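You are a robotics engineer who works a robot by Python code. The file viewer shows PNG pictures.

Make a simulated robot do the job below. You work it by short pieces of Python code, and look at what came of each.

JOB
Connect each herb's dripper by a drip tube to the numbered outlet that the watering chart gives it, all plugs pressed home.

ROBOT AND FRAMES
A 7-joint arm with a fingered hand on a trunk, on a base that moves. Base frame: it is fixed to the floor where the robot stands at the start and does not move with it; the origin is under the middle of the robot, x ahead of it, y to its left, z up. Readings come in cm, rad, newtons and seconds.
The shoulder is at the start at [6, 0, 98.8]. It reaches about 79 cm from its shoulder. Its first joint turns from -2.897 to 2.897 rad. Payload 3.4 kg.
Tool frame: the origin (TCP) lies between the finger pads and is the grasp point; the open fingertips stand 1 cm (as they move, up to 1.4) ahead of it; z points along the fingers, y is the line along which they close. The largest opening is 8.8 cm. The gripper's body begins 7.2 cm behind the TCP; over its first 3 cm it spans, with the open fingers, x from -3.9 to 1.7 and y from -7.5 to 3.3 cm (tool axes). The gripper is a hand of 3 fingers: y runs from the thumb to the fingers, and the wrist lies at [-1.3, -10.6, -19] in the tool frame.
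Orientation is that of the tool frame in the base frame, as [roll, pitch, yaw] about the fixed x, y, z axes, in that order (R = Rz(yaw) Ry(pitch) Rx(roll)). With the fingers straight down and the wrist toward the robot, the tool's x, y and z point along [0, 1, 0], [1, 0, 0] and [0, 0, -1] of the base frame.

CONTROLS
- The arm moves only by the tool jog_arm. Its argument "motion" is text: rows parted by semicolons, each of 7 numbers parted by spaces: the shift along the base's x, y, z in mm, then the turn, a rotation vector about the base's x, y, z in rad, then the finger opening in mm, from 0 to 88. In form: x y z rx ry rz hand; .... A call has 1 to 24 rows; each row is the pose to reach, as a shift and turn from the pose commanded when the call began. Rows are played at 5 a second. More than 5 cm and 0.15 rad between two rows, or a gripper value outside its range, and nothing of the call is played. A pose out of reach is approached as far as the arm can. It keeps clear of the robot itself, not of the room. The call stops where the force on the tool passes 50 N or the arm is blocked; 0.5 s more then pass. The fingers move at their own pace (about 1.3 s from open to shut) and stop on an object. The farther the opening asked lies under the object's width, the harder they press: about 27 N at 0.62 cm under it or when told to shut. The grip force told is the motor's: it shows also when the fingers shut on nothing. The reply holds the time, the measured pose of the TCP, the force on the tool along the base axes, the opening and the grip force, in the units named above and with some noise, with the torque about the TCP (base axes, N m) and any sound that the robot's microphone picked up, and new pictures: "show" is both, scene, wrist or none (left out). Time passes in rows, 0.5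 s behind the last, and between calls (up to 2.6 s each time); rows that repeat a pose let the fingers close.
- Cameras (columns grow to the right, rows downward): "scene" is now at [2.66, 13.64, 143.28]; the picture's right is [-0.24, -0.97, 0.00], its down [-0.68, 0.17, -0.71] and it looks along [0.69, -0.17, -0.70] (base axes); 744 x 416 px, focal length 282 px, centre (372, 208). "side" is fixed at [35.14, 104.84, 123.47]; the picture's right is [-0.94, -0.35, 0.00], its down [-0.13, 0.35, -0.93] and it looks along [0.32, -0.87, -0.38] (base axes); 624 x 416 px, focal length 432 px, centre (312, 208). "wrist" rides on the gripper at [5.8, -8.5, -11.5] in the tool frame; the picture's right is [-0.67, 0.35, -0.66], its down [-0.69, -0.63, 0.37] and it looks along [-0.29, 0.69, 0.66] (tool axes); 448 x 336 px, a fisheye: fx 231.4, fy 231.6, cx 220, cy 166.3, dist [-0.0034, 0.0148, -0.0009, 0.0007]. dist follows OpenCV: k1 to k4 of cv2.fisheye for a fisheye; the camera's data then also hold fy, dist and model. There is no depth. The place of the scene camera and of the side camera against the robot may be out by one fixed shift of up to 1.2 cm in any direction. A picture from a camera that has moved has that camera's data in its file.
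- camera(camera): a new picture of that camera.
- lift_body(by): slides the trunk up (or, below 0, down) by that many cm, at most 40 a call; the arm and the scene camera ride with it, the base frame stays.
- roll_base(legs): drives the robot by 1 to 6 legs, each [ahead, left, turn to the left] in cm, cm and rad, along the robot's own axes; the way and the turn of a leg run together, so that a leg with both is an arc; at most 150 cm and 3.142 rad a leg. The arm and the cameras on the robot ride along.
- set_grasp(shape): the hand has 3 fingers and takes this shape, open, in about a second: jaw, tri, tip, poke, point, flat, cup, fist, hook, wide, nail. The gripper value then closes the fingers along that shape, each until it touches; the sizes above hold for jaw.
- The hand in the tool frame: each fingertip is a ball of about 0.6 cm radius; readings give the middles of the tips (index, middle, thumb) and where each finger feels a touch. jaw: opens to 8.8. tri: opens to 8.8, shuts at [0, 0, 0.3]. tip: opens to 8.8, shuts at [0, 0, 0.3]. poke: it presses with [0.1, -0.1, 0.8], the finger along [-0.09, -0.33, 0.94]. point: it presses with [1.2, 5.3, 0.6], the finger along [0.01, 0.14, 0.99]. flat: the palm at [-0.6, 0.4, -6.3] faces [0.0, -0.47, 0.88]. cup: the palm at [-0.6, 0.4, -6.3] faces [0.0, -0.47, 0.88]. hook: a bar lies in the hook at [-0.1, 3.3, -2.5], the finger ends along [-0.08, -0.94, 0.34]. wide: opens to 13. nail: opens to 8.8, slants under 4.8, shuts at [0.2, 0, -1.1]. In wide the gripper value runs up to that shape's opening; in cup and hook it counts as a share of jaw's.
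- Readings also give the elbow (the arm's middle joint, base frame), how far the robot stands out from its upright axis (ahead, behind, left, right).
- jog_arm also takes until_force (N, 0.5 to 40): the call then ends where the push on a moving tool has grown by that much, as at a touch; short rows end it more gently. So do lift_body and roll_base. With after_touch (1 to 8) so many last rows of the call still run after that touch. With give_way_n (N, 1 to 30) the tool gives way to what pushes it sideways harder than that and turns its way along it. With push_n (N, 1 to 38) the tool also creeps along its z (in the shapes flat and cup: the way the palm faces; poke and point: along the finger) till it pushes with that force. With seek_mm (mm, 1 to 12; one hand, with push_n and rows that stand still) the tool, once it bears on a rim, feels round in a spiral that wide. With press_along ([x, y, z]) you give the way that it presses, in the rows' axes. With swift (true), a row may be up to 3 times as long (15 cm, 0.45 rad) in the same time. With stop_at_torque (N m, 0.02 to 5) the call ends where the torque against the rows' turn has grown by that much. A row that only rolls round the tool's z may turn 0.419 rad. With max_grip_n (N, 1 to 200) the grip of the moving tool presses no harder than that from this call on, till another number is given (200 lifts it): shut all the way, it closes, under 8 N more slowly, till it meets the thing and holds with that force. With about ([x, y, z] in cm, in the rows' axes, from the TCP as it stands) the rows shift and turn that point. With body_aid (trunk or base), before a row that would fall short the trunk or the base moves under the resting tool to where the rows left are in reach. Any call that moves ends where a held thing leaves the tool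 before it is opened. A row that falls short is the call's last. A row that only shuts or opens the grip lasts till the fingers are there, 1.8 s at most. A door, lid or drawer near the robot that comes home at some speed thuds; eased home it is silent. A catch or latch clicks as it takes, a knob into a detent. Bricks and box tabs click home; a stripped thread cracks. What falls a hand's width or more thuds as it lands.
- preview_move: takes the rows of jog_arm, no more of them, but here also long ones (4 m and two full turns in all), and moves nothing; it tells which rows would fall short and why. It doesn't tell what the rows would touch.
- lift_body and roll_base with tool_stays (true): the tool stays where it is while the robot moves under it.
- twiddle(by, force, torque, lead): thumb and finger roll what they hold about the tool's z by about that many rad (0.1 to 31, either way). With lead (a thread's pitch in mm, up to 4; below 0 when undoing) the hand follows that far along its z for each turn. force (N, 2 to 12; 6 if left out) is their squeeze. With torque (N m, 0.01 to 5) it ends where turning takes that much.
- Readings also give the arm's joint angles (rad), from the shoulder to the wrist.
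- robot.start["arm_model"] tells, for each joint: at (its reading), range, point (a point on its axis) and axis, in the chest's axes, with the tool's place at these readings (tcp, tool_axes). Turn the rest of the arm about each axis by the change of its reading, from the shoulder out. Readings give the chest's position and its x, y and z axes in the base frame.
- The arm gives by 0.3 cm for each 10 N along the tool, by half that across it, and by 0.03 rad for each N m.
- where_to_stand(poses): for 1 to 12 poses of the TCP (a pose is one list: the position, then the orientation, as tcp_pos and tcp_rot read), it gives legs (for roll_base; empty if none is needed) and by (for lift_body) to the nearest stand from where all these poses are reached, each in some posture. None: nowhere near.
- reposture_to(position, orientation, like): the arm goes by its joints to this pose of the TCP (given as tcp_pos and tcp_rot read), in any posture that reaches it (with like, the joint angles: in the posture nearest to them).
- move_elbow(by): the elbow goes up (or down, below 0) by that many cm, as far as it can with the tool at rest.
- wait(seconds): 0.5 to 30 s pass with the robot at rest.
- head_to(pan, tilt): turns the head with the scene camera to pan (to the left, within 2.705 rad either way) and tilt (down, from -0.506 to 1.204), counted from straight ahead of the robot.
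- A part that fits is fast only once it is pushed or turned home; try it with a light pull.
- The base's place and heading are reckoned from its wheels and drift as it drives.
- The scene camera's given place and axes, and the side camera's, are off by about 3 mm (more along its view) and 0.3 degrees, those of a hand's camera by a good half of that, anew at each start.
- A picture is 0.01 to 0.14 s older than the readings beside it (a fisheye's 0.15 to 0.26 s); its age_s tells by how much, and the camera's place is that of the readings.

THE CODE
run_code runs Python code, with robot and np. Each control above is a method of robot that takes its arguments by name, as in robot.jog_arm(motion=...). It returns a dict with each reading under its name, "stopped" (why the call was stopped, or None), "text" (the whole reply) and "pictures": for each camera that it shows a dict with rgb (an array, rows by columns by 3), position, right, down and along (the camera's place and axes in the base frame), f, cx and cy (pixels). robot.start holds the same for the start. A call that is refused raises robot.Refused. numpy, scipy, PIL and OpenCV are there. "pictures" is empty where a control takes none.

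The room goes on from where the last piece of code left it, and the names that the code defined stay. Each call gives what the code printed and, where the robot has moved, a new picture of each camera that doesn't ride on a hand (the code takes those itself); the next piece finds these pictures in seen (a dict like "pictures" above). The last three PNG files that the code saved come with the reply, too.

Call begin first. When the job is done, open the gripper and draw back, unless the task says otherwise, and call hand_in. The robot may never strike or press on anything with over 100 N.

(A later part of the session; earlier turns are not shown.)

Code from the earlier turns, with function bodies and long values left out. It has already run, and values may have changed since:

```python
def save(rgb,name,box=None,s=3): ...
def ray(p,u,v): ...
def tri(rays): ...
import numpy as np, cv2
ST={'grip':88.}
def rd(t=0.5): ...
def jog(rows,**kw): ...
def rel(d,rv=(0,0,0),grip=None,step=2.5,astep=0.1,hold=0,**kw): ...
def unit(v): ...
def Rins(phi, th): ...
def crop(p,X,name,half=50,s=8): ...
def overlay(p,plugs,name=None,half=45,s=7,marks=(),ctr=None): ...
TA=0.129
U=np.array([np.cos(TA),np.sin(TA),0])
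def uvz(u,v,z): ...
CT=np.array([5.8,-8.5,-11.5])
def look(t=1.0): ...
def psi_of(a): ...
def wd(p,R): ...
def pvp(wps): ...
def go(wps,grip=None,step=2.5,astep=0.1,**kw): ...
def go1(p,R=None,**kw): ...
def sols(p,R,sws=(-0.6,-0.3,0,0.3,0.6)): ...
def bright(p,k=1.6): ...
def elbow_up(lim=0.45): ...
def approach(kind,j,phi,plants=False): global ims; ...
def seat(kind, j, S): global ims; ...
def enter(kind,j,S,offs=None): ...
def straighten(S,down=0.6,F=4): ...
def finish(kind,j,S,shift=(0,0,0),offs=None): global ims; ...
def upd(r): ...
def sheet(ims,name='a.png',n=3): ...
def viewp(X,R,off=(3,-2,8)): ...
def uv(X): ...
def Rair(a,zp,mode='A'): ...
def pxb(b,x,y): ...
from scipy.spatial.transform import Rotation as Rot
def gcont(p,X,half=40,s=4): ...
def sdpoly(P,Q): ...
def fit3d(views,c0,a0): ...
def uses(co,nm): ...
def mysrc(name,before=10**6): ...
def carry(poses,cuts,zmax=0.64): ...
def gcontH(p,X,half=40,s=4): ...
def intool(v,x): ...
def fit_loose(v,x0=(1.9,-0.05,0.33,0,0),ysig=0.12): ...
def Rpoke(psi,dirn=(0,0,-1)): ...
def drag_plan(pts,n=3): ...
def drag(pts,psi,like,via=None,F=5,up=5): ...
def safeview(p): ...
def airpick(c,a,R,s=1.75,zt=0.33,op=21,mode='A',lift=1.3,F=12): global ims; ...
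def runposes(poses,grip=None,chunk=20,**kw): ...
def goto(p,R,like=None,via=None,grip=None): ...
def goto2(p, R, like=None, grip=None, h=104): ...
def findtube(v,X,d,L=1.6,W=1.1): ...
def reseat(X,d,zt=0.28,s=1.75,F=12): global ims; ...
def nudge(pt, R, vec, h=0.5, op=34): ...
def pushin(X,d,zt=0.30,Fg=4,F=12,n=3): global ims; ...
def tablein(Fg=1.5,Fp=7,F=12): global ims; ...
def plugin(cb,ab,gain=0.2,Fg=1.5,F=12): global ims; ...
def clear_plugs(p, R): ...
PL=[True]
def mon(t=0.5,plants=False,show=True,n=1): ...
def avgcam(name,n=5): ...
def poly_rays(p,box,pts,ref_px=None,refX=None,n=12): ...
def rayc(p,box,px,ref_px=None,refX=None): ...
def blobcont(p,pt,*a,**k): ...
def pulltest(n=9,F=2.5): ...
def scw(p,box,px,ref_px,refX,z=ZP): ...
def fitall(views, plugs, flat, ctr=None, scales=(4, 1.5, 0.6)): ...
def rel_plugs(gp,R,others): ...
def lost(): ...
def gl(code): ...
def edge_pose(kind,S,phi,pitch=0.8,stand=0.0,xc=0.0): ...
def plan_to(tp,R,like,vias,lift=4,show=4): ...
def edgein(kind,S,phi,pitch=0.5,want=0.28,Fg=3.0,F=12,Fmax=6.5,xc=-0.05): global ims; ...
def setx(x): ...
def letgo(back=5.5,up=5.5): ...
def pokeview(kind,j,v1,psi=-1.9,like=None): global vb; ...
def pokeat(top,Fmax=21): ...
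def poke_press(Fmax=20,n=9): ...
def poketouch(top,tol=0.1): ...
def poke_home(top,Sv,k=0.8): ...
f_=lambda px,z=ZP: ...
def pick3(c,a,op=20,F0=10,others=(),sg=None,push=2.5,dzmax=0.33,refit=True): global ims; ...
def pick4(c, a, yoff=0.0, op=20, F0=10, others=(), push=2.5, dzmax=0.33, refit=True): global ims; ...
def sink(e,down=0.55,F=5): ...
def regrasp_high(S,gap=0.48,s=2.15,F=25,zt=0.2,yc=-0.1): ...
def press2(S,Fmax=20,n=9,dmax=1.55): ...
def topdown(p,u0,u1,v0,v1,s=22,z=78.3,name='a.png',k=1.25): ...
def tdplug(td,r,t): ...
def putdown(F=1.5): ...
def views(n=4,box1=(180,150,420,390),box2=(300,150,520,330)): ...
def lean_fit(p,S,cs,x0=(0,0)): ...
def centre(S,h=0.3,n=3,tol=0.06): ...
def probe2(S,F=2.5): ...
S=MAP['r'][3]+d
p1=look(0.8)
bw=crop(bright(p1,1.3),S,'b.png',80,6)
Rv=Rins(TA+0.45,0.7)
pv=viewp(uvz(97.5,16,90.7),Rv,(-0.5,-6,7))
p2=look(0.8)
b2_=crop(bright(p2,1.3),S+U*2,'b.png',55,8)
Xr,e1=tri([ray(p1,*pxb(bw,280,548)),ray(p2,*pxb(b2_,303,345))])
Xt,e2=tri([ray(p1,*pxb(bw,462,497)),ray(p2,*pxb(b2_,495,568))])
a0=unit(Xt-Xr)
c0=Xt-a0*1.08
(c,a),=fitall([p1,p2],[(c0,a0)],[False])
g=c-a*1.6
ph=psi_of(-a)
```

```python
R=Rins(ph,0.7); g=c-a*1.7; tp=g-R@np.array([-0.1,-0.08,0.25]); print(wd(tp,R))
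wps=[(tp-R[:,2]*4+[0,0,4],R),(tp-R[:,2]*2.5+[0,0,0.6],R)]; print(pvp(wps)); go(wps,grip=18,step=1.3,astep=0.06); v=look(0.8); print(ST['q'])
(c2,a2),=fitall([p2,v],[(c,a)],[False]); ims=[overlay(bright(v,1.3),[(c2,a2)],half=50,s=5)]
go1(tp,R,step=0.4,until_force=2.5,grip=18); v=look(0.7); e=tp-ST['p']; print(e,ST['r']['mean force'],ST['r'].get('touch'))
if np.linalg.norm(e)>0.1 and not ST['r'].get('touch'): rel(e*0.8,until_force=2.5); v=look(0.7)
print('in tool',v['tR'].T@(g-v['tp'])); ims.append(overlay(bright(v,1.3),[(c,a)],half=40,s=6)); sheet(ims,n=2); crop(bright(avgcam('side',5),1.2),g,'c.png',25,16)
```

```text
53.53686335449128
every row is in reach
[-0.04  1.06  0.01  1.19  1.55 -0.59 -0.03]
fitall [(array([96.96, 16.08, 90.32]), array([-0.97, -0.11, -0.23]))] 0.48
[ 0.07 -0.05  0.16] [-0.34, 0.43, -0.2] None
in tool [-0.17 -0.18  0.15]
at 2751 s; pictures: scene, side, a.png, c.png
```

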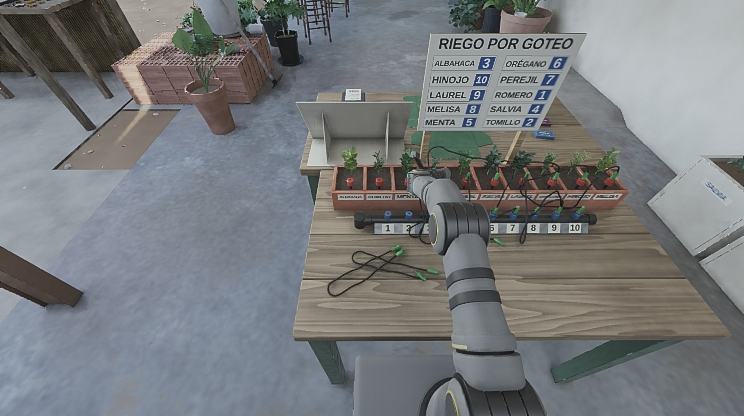

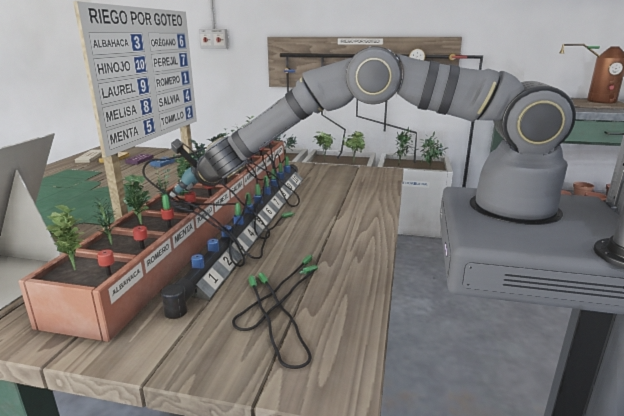

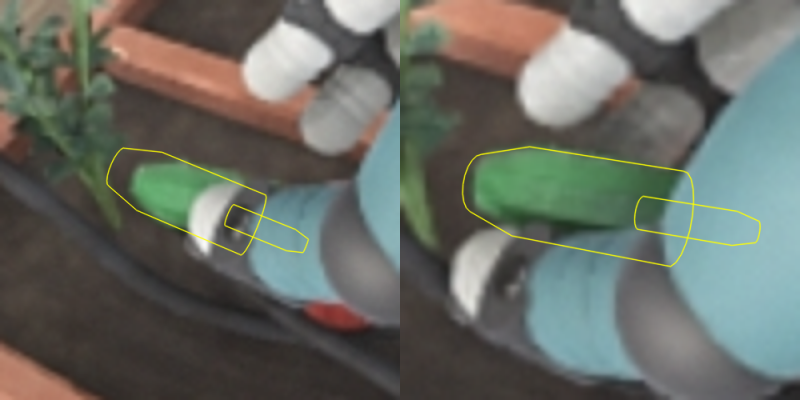

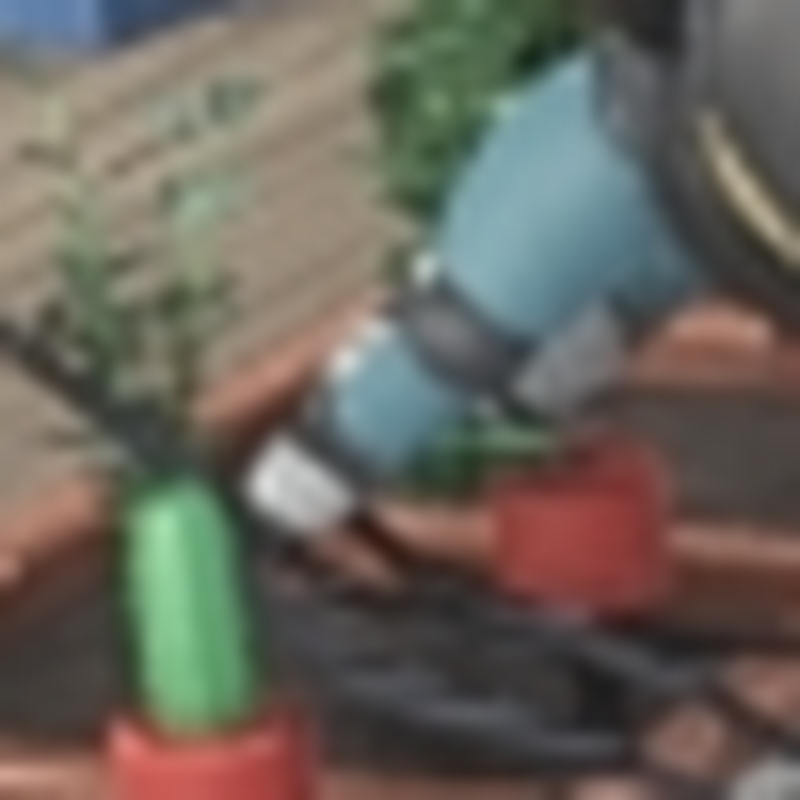

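```python
rel(-U*0.15); r=jog([[0]*7]*5,max_grip_n=10); print(r['width'],r.get('touch'),r['wrist_force']); v=look(0.5)
ims=[overlay(bright(v,1.3),[],half=40,s=6,ctr=v['tp']+v['tR']@[0,0,0.3])]
if r['width']>0.15 or (r.get('touch') and all(t is not None for t in r['touch'])):
    r=rel([0,0,3],step=0.7); v=look(0.6); print(ST['r']['width'],ST['r'].get('touch'),ST['r']['mean force']); ims.append(overlay(bright(v,1.3),[],half=40,s=6,ctr=v['tp']+v['tR']@[0,0,0.3]))
sheet(ims,n=2); crop(bright(avgcam('side',5),1.2),g+[0,0,2],'c.png',30,13)
```

```text
0.61 [[0.28, 0.51, 0.48], [-0.71, 0.6, 0.22], [0.03, -0.54, 0.29]] [0.3, 0.1, -0.9]
0.58 [[0.39, 0.67, 0.6], [-0.68, 0.6, 0.2], [-0.17, -0.56, 0.28]] [-1.64, -1.49, -0.84]
at 2756 s; pictures: scene, side, a.png, c.png
```

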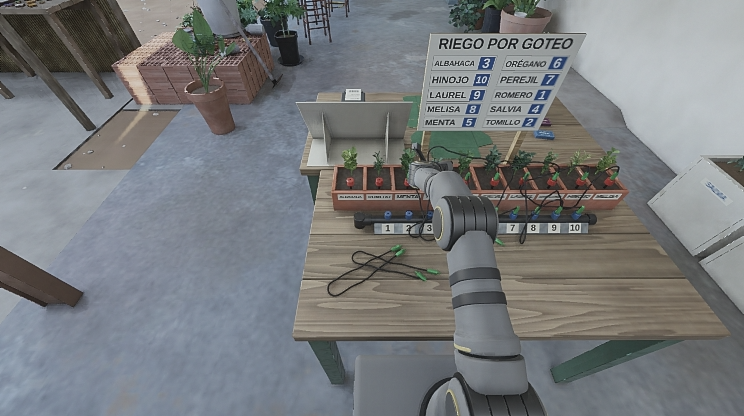

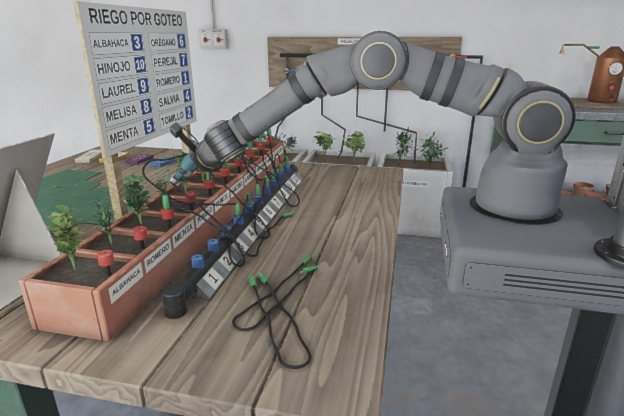

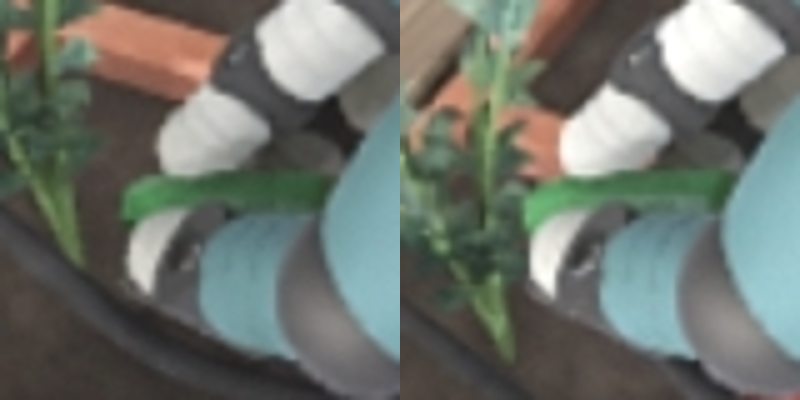

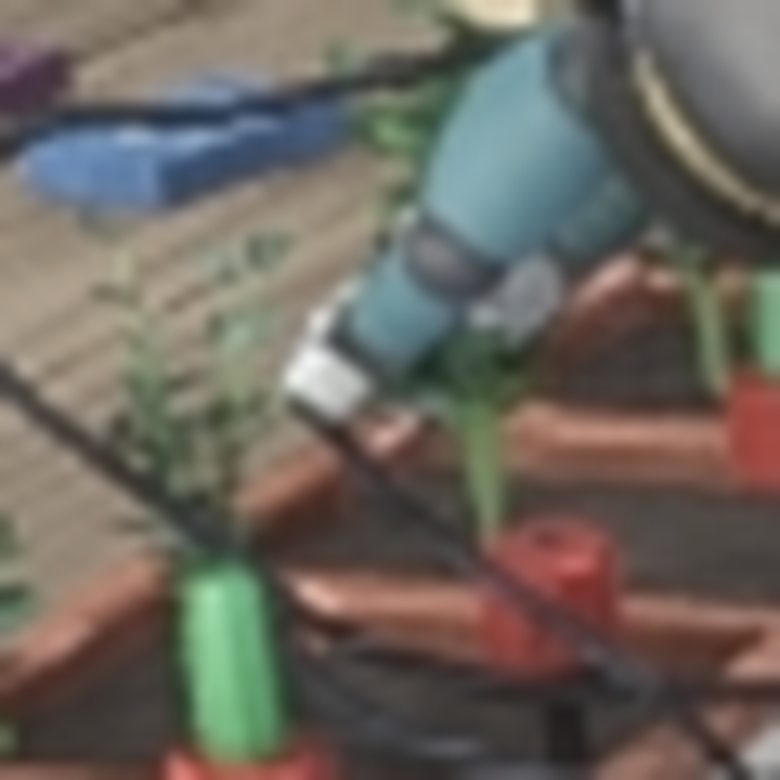

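```python
print(rd(1.0)['mean force']); rel(-U*2.5+np.array([0,0,1.0]),step=0.7); v=look(0.8); print(ST['r']['width'],ST['r'].get('touch'),ST['r']['mean force'])
ps=avgcam('side',6); save(bright(ps,1.3)['rgb'],'a.png',(160,150,310,290),8); save(bright(v,1.3)['rgb'],'b.png',None,2.2)
```

```text
[-1.49, -1.49, -0.73]
0.56 [[0.24, 0.56, 0.37], [-0.72, 0.58, 0.24], [-0.1, -0.5, 0.29]] [0.31, -0.35, -0.11]
at 2759 s; pictures: scene, side, a.png, b.png
```

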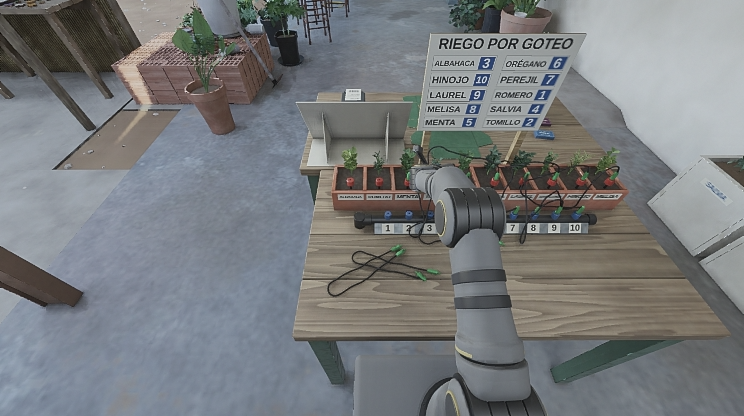

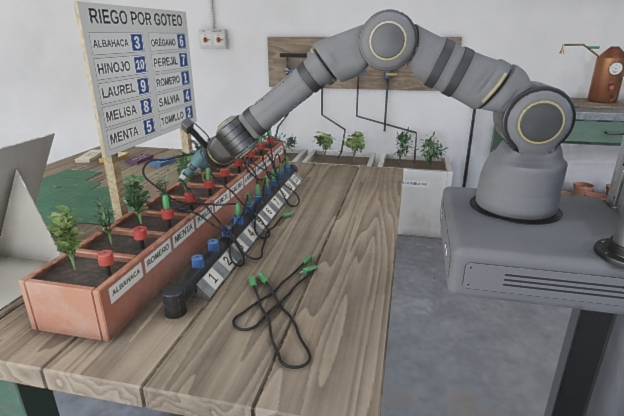

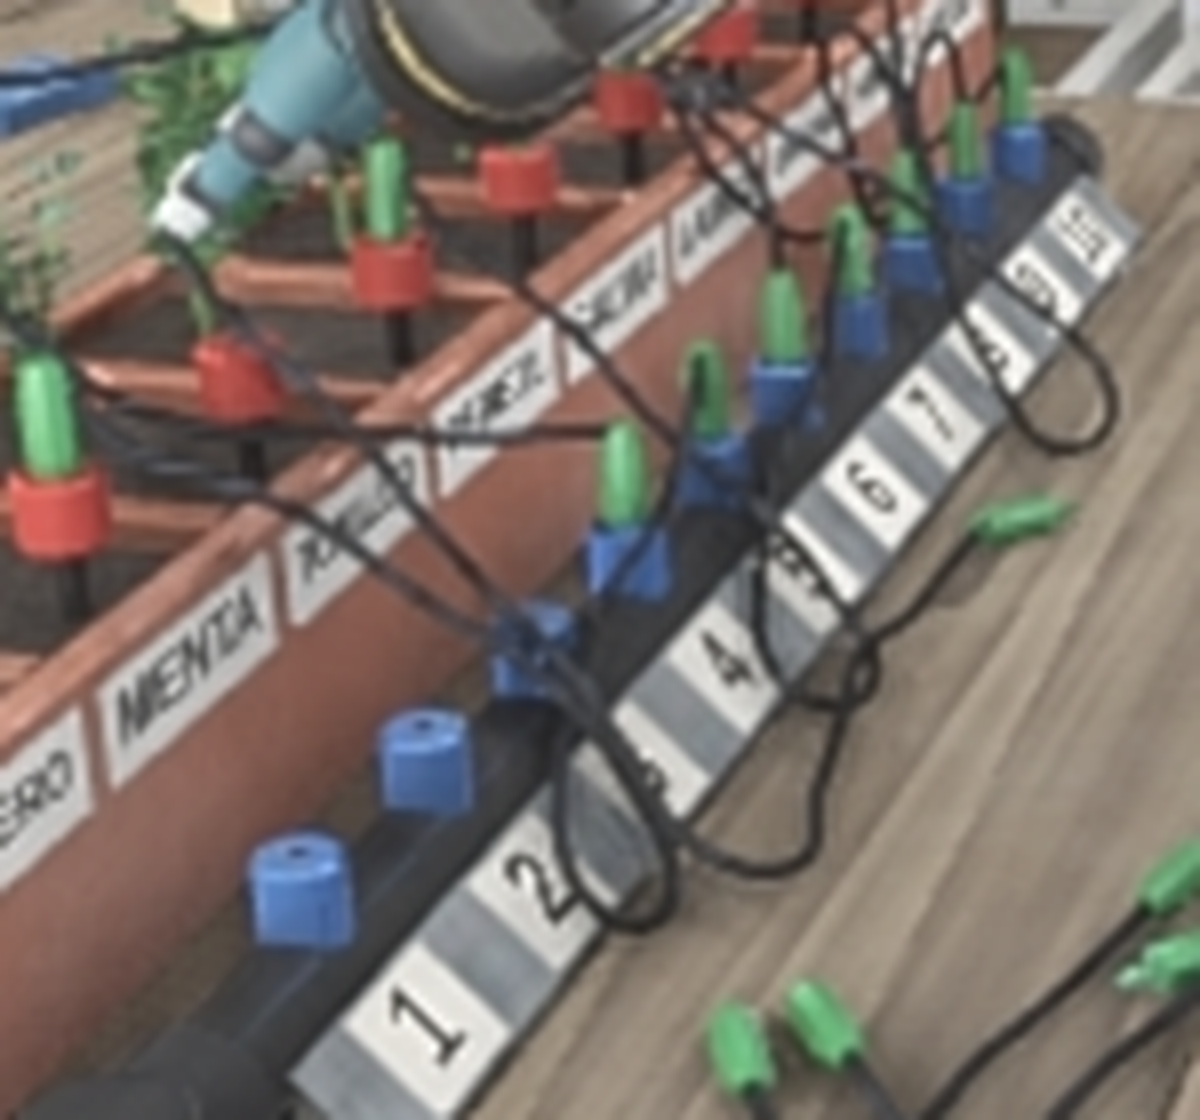

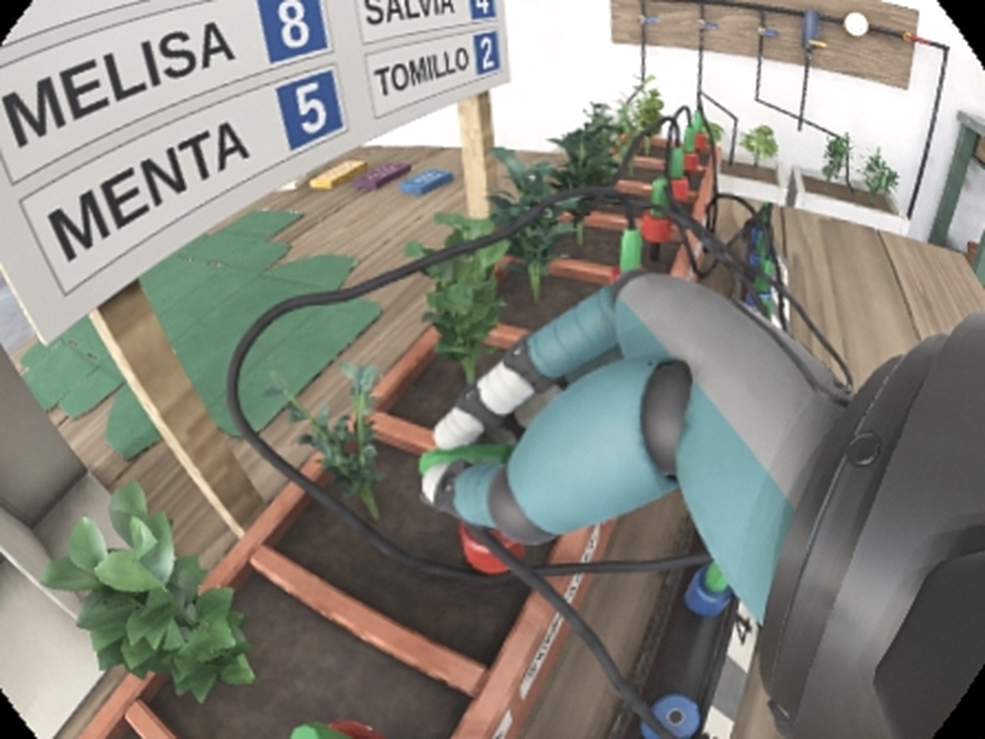

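```python
for n in ['look','rd','jog','rel','go','go1','goto','goto2','putdown','plan_to','carry','runposes','views','Rdown','Rins','ins_pose','pick4','pairs']:
    try:
        print(mysrc(n))
    except Exception as e:
        print(n,'ERR',e)
```

```text
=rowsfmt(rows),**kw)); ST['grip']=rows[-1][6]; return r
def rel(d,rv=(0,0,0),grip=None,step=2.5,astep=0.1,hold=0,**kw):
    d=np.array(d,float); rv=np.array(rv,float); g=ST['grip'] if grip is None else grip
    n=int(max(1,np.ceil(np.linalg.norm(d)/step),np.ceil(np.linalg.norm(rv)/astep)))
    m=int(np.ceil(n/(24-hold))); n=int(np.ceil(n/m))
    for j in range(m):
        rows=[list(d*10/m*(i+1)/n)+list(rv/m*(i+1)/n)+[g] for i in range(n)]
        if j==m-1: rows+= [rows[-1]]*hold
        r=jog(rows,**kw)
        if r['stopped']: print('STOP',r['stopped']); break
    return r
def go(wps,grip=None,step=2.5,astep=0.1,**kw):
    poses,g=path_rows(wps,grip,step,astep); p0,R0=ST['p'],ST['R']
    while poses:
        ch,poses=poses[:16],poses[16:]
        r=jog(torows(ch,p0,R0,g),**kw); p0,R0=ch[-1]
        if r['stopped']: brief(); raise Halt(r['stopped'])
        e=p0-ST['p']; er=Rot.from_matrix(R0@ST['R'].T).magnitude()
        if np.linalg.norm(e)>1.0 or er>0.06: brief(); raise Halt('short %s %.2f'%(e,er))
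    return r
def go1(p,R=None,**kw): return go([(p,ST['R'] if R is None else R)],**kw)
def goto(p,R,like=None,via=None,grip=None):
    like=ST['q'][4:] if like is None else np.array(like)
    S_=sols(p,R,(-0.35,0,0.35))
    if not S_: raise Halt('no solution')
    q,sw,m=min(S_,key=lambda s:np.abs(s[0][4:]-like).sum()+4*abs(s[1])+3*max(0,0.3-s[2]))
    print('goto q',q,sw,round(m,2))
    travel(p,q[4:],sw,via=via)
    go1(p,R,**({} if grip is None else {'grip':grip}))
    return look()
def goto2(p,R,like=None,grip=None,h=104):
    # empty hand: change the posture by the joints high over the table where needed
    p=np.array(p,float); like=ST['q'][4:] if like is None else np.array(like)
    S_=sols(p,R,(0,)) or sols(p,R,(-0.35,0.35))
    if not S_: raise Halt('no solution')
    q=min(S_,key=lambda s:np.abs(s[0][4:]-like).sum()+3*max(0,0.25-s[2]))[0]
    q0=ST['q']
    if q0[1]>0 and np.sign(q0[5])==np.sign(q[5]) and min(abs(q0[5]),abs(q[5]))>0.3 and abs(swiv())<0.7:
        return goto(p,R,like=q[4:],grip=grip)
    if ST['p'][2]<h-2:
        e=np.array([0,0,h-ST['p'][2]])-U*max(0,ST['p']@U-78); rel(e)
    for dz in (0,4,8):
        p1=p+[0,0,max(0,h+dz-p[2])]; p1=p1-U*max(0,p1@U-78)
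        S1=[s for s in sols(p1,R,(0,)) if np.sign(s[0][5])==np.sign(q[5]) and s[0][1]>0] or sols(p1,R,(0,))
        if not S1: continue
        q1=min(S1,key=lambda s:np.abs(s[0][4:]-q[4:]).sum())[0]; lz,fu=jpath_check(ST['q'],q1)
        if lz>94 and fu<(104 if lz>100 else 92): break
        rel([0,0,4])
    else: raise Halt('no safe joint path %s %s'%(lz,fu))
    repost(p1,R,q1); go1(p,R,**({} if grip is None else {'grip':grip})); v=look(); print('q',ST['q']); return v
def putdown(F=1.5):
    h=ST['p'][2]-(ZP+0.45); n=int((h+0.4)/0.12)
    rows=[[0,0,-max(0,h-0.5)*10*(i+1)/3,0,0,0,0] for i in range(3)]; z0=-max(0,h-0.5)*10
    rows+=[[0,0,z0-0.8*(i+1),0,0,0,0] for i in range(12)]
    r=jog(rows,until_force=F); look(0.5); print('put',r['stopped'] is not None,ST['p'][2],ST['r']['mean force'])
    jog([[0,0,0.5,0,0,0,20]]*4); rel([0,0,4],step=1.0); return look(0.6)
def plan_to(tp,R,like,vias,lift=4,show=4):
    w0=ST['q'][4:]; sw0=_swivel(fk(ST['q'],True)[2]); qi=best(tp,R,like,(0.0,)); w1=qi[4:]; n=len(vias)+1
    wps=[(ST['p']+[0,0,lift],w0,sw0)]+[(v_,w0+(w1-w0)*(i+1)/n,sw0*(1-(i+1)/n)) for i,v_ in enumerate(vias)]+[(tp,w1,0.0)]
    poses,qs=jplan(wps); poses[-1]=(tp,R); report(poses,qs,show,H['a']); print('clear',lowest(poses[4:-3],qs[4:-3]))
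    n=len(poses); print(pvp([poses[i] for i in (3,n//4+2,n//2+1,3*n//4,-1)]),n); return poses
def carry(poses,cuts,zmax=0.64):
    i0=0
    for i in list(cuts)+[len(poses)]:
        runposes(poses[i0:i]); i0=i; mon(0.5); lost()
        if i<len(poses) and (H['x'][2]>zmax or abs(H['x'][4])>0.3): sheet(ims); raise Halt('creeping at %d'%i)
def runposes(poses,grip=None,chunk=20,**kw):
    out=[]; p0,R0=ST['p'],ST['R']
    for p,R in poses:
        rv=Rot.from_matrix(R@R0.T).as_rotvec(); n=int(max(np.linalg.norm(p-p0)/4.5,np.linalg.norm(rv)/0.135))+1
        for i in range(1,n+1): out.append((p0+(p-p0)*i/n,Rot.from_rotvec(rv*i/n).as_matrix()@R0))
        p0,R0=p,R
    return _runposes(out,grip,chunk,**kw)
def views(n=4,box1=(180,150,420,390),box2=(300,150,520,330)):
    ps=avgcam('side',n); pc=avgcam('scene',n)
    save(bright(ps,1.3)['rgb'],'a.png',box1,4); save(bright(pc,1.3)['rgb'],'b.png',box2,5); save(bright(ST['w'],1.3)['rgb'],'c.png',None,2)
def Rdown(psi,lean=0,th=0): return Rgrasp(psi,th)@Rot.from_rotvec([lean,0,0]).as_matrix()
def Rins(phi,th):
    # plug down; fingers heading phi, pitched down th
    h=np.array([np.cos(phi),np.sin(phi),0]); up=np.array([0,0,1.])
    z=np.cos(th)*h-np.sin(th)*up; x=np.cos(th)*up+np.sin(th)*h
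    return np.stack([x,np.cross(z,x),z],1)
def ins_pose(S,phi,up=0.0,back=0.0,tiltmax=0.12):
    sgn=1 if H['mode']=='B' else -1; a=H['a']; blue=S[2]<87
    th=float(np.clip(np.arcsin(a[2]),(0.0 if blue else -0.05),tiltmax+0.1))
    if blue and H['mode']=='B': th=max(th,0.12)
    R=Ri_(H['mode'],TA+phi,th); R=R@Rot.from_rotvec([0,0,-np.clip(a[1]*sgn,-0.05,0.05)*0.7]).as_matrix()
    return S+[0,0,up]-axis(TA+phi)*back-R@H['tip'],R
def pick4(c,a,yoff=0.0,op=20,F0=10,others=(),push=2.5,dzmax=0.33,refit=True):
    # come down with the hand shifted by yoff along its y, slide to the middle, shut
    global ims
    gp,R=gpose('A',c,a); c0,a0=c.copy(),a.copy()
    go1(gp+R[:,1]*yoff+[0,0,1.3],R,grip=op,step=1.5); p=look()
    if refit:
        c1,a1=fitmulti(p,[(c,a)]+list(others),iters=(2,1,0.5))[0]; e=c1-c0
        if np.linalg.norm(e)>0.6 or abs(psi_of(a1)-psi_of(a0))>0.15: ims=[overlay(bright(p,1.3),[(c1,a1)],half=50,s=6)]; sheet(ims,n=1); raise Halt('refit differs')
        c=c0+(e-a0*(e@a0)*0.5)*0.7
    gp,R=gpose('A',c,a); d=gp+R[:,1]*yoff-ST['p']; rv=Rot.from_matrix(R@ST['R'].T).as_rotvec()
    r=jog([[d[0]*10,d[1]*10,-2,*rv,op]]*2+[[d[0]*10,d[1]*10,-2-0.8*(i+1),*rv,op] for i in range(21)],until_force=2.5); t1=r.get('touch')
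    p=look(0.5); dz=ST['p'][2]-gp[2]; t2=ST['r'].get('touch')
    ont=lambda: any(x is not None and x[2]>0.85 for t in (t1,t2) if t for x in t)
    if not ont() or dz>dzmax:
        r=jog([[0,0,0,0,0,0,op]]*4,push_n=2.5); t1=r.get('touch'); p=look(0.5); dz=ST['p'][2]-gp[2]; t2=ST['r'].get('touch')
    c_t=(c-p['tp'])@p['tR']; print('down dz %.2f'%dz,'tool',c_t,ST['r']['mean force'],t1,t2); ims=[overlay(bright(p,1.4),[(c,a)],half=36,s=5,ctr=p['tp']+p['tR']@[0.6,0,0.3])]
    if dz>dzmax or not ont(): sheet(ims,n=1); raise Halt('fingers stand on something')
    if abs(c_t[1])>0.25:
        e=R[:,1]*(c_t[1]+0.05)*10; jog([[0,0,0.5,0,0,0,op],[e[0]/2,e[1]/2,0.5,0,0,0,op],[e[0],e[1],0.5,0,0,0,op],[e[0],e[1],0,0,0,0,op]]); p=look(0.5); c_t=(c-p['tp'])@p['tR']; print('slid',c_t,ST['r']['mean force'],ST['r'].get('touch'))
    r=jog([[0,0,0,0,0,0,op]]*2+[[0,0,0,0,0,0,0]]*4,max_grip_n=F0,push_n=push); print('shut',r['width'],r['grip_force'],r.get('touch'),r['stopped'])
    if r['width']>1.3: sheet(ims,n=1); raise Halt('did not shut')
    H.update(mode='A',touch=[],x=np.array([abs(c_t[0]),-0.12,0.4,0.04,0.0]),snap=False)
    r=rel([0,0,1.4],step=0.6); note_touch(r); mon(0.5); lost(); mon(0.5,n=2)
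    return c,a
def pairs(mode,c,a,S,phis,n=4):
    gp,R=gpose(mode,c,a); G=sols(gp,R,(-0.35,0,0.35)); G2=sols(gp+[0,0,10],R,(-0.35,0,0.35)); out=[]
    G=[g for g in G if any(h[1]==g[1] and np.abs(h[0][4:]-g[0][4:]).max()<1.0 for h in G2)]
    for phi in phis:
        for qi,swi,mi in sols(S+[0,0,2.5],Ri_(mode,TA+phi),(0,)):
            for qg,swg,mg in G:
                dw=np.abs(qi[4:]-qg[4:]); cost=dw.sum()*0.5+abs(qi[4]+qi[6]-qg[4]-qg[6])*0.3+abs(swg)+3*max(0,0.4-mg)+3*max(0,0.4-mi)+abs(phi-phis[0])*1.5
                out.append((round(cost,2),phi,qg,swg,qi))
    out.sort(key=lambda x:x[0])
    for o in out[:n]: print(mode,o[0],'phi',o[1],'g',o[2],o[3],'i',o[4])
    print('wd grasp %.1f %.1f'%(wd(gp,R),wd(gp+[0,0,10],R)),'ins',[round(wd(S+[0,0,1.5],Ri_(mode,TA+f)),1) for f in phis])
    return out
at 2759 s; pictures: none, as the robot has not moved
```

```python
p=look(0.5)
print(uv(ST['p']),ST['q'],ST['r']['mean force'],ST['r']['width'])
ps=avgcam('side',3); pc=avgcam('scene',3)
save(bright(ps,1.3)['rgb'],'a.png',(100,120,520,416),3); save(bright(pc,1.3)['rgb'],'b.png',(180,100,560,360),4); save(bright(p,1.3)['rgb'],'c.png',None,2)
```

```text
[95.75 16.14 94.78] [-0.04  0.99  0.02  1.25  1.55 -0.6  -0.05] [0.25, 0.17, 0.2] 0.56
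at 2760 s; pictures: scene, side, a.png, b.png, c.png
```

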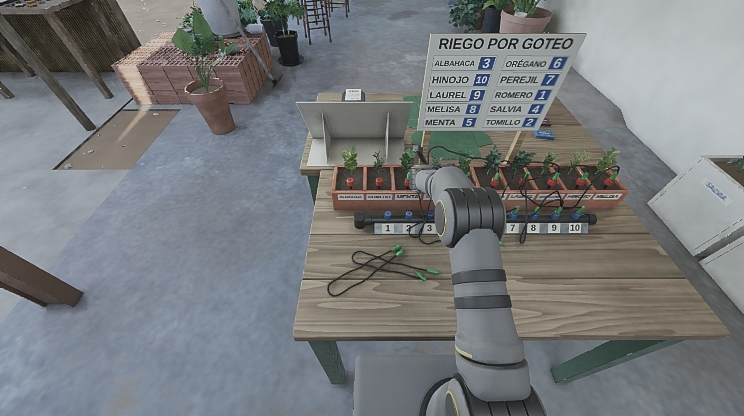

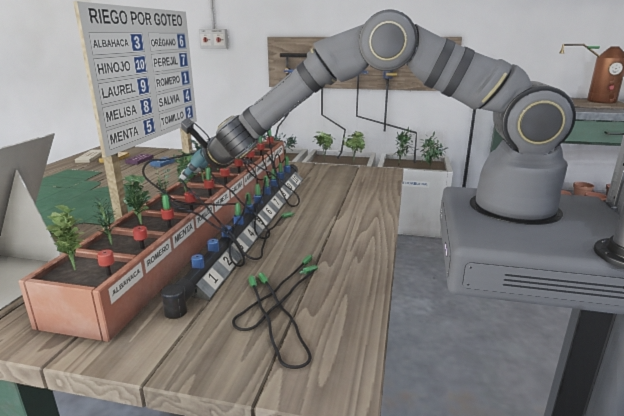

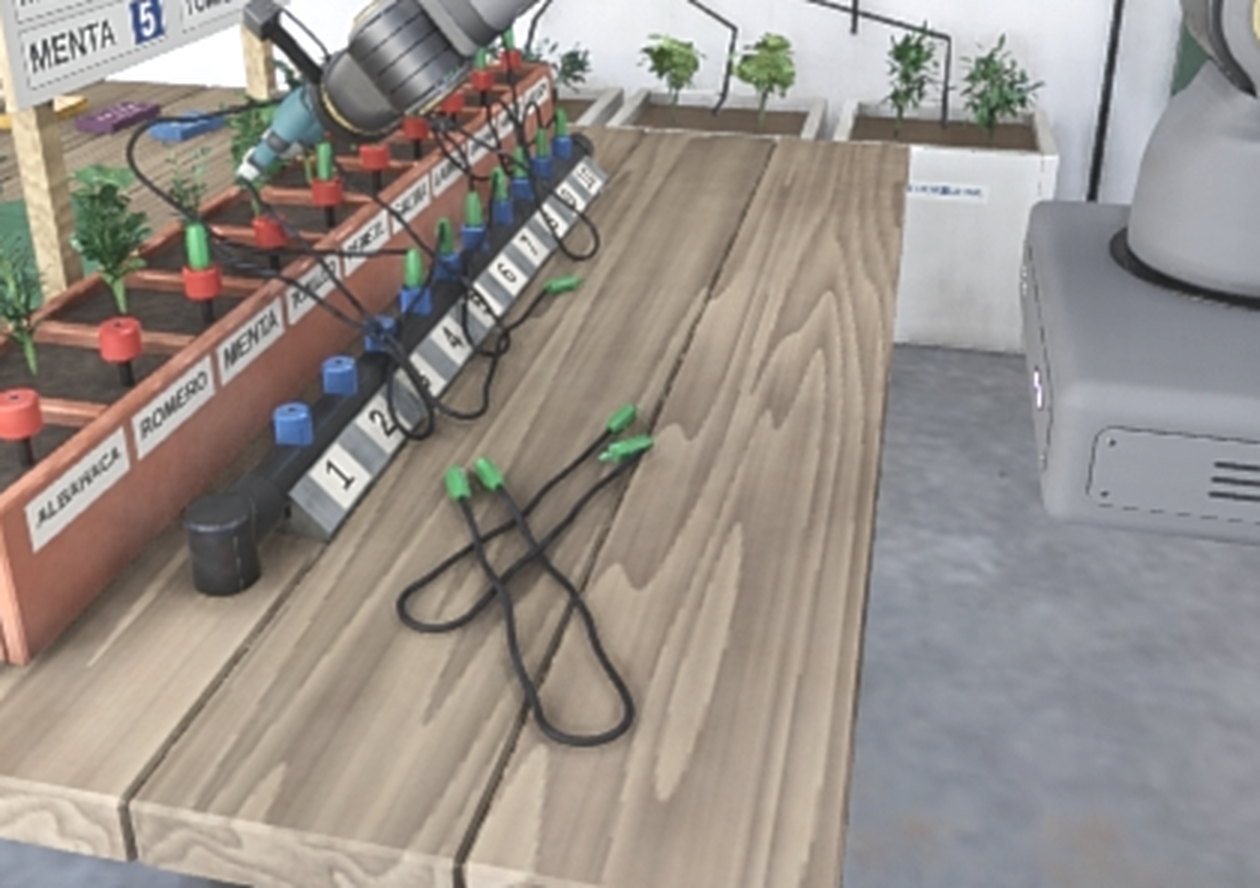

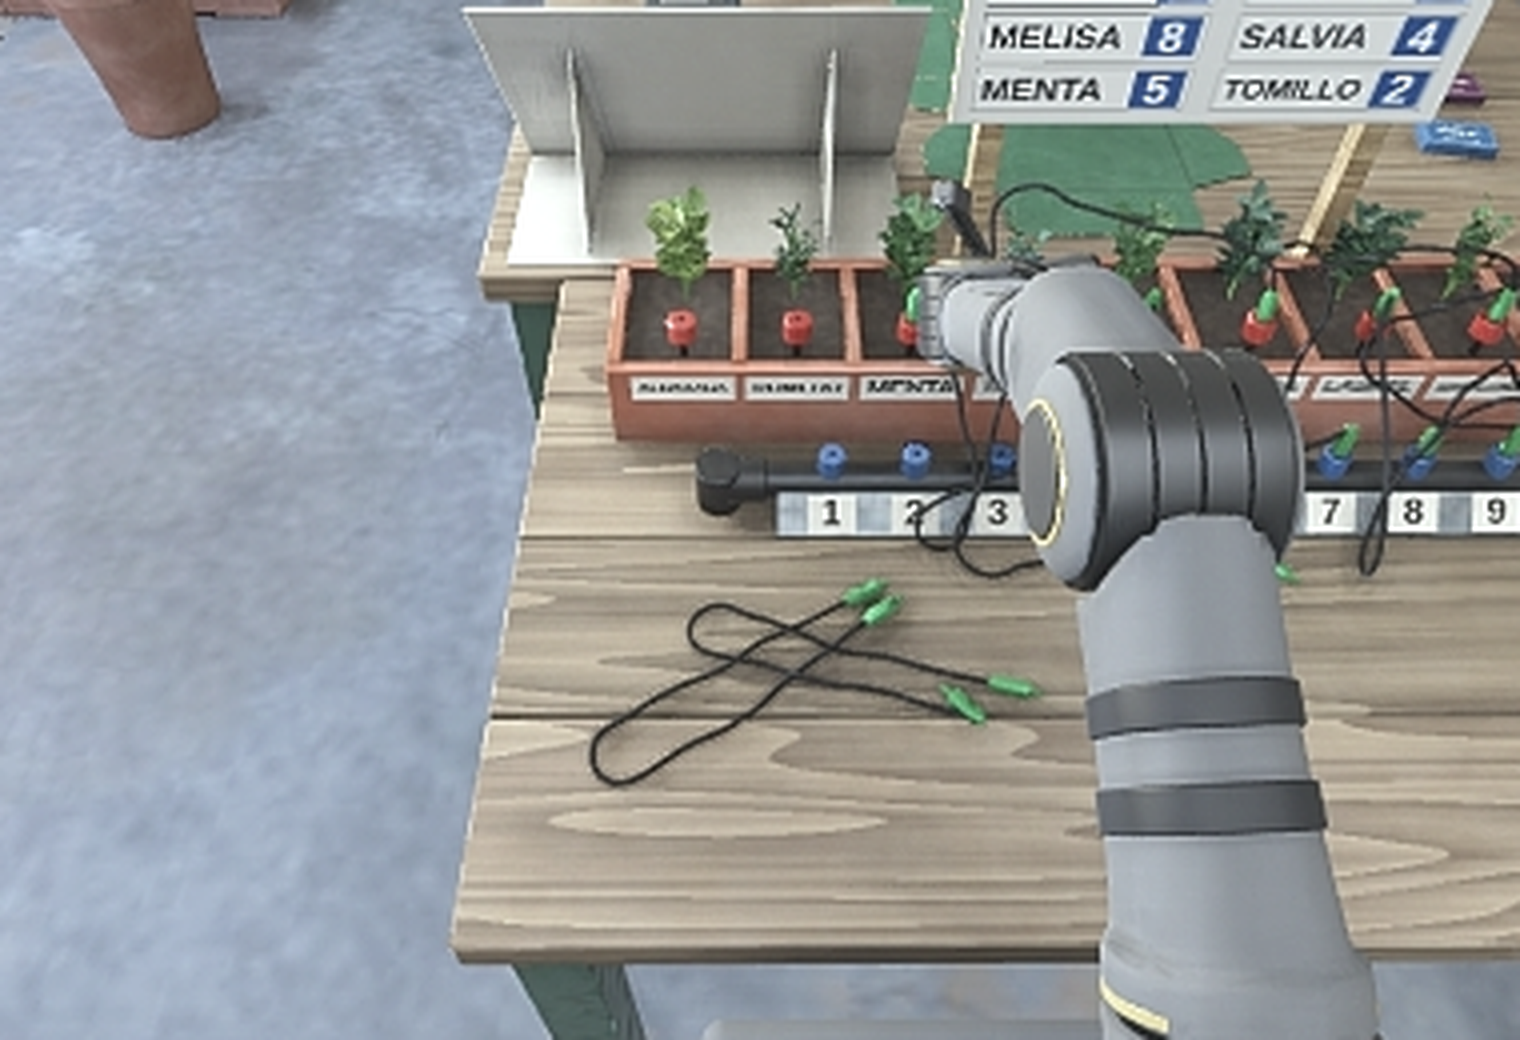

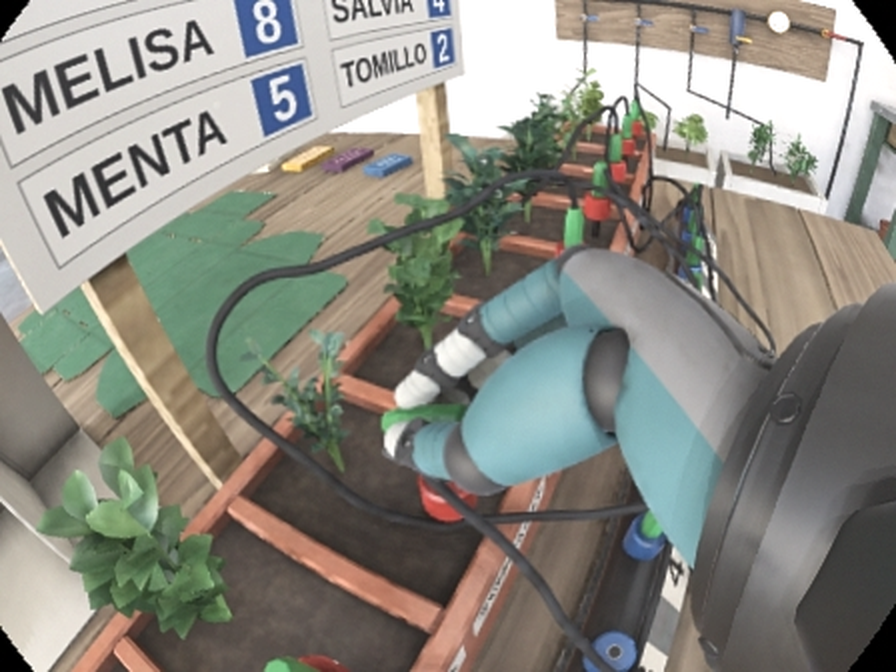

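```python
R0=ST['R'].copy()
def yawed(R,a): return Rot.from_rotvec([0,0,a]).as_matrix()@R
wps=[(uvz(93,14.5,98),R0),(uvz(87,10,99),yawed(R0,0.1)),(uvz(79,4,96),yawed(R0,0.25))]
print(pvp(wps))
go(wps,grip=0,step=1.5); p=look(0.5)
print(uv(ST['p']),ST['q'],ST['r']['mean force'],ST['r']['width'])
views(3,(150,150,420,390),(280,130,560,330))
```

```text
every row is in reach
[78.95  4.   95.93] [ 0.6   0.53  0.2   2.09  0.08 -0.5   0.94] [0.12, -0.56, -0.26] 0.61
at 2765 s; pictures: scene, side, a.png, b.png, c.png
```

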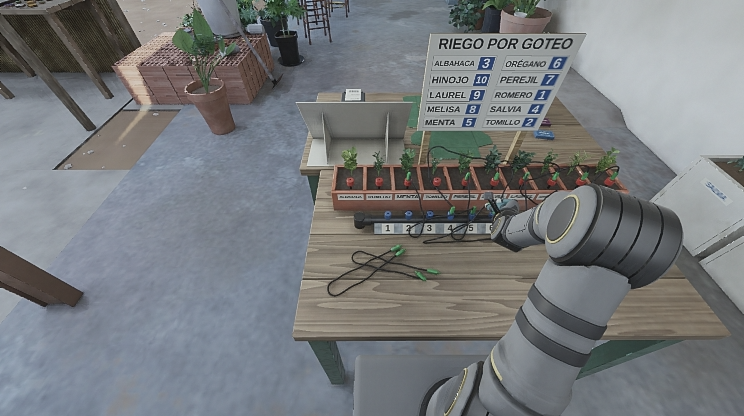

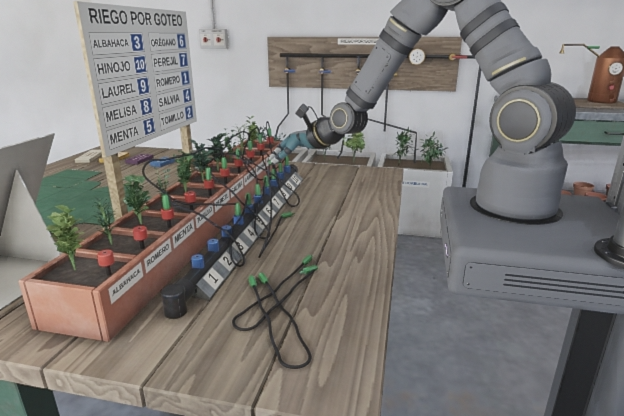

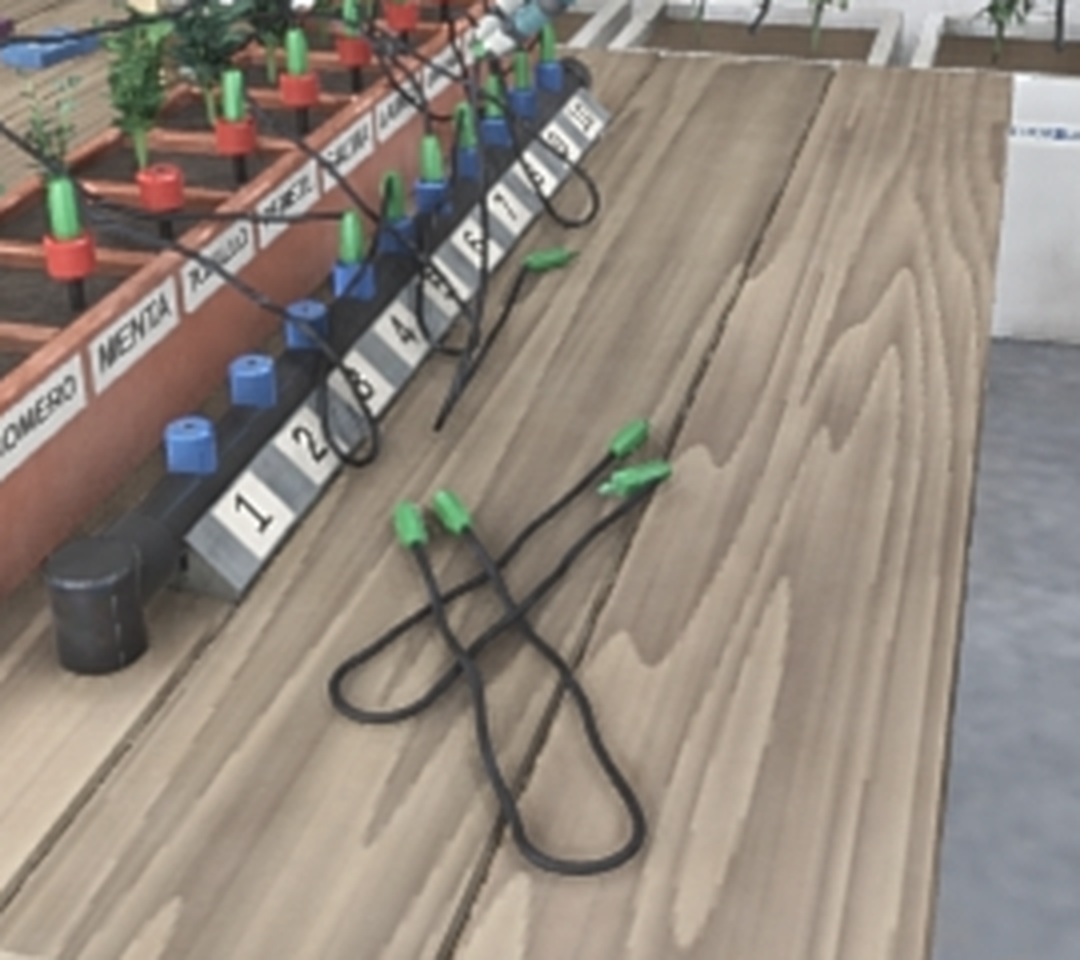

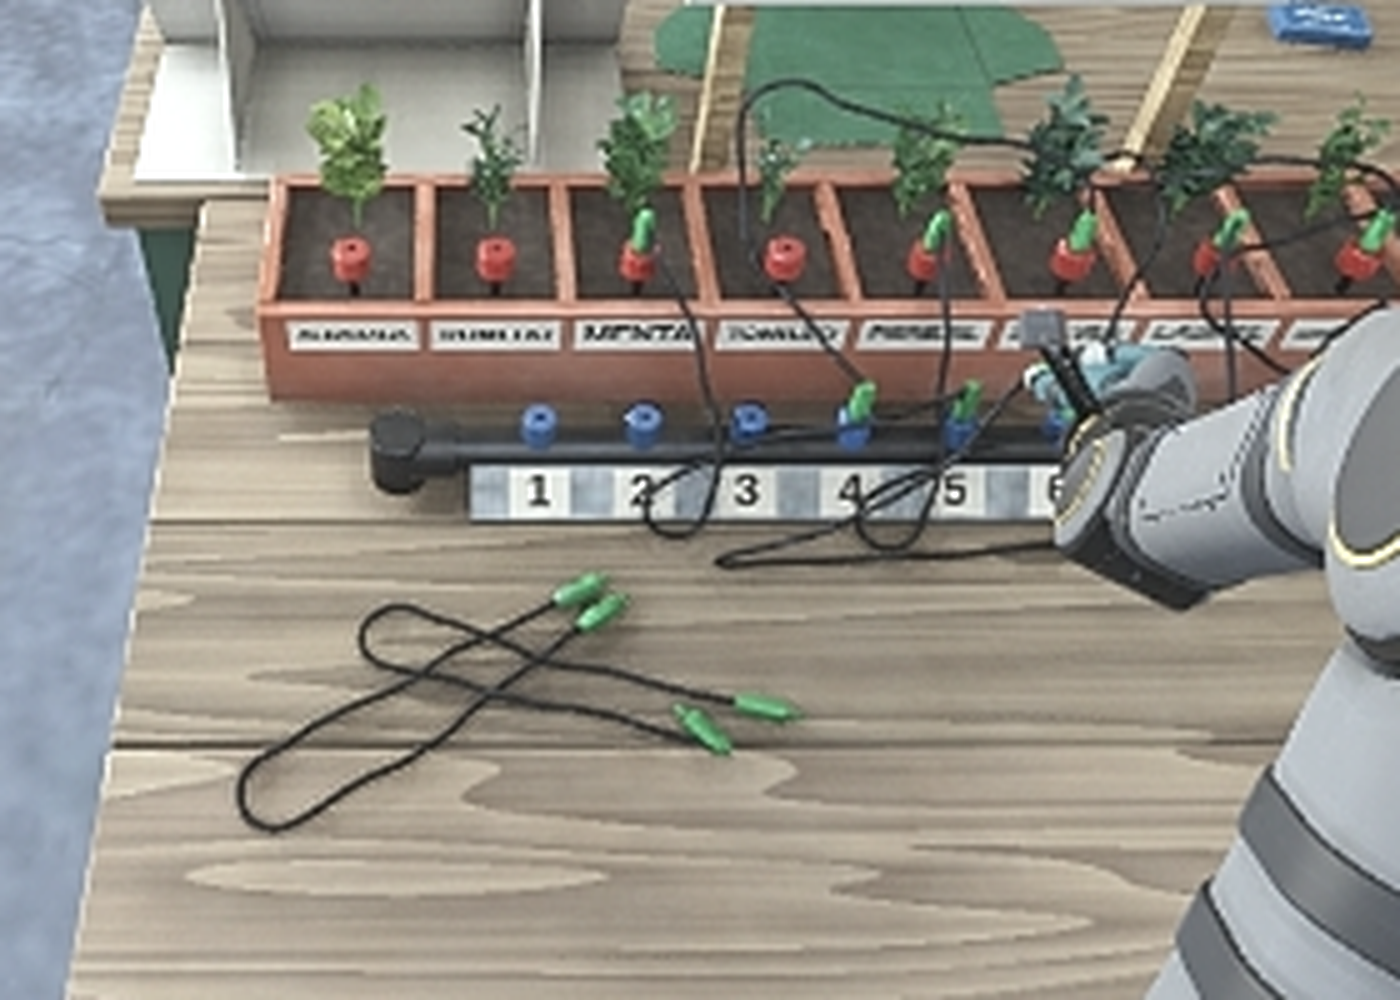

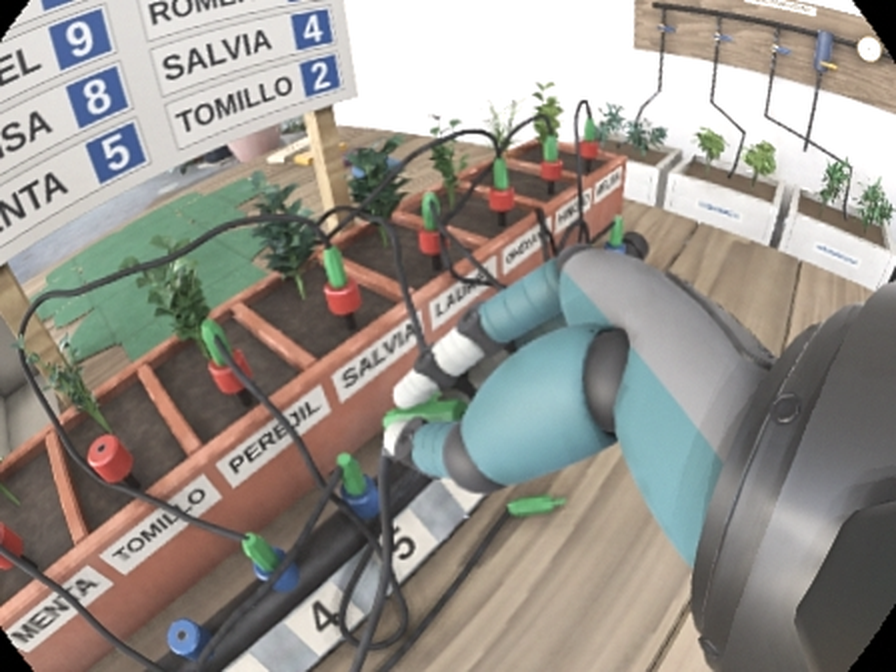

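```python
PL[0]=False
ph=TA+0.85
wps=[(uvz(74,0,91),Rins(TA+0.6,0.8)),(uvz(69.5,-4,82),Rins(ph,0.8))]
print(pvp(wps))
for w in wps: print(sols(w[0],w[1],(0,)), wd(*w))
go(wps,grip=0,step=1.5); p=look(0.5)
print(uv(ST['p']),ST['q'],ST['r']['mean force'],ST['r']['width'])
views(3,(200,130,420,330),(340,150,620,330))
```

```text
every row is in reach
[(array([ 0.67,  0.64,  0.  ,  2.05,  2.44,  0.58, -1.78]), 0, np.float64(0.42465188017465616)), (array([ 0.67,  0.64,  0.  ,  2.05, -0.7 , -0.58,  1.36]), 0, np.float64(0.5108936507791673))] 35.65490030895759
[(array([ 0.91,  1.  ,  0.  ,  1.78,  1.93,  0.79, -1.71]), 0, np.float64(0.7847479570049778)), (array([ 0.91,  1.  ,  0.  ,  1.78, -1.21, -0.79,  1.43]), 0, np.float64(0.7847479570049778))] 41.43382041391832
[69.63 -4.02 82.15] [ 1.16  1.02  0.28  1.78 -1.32 -0.61  1.35] [0.43, 0.2, 0.1] 0.6
at 2770 s; pictures: scene, side, a.png, b.png, c.png
```

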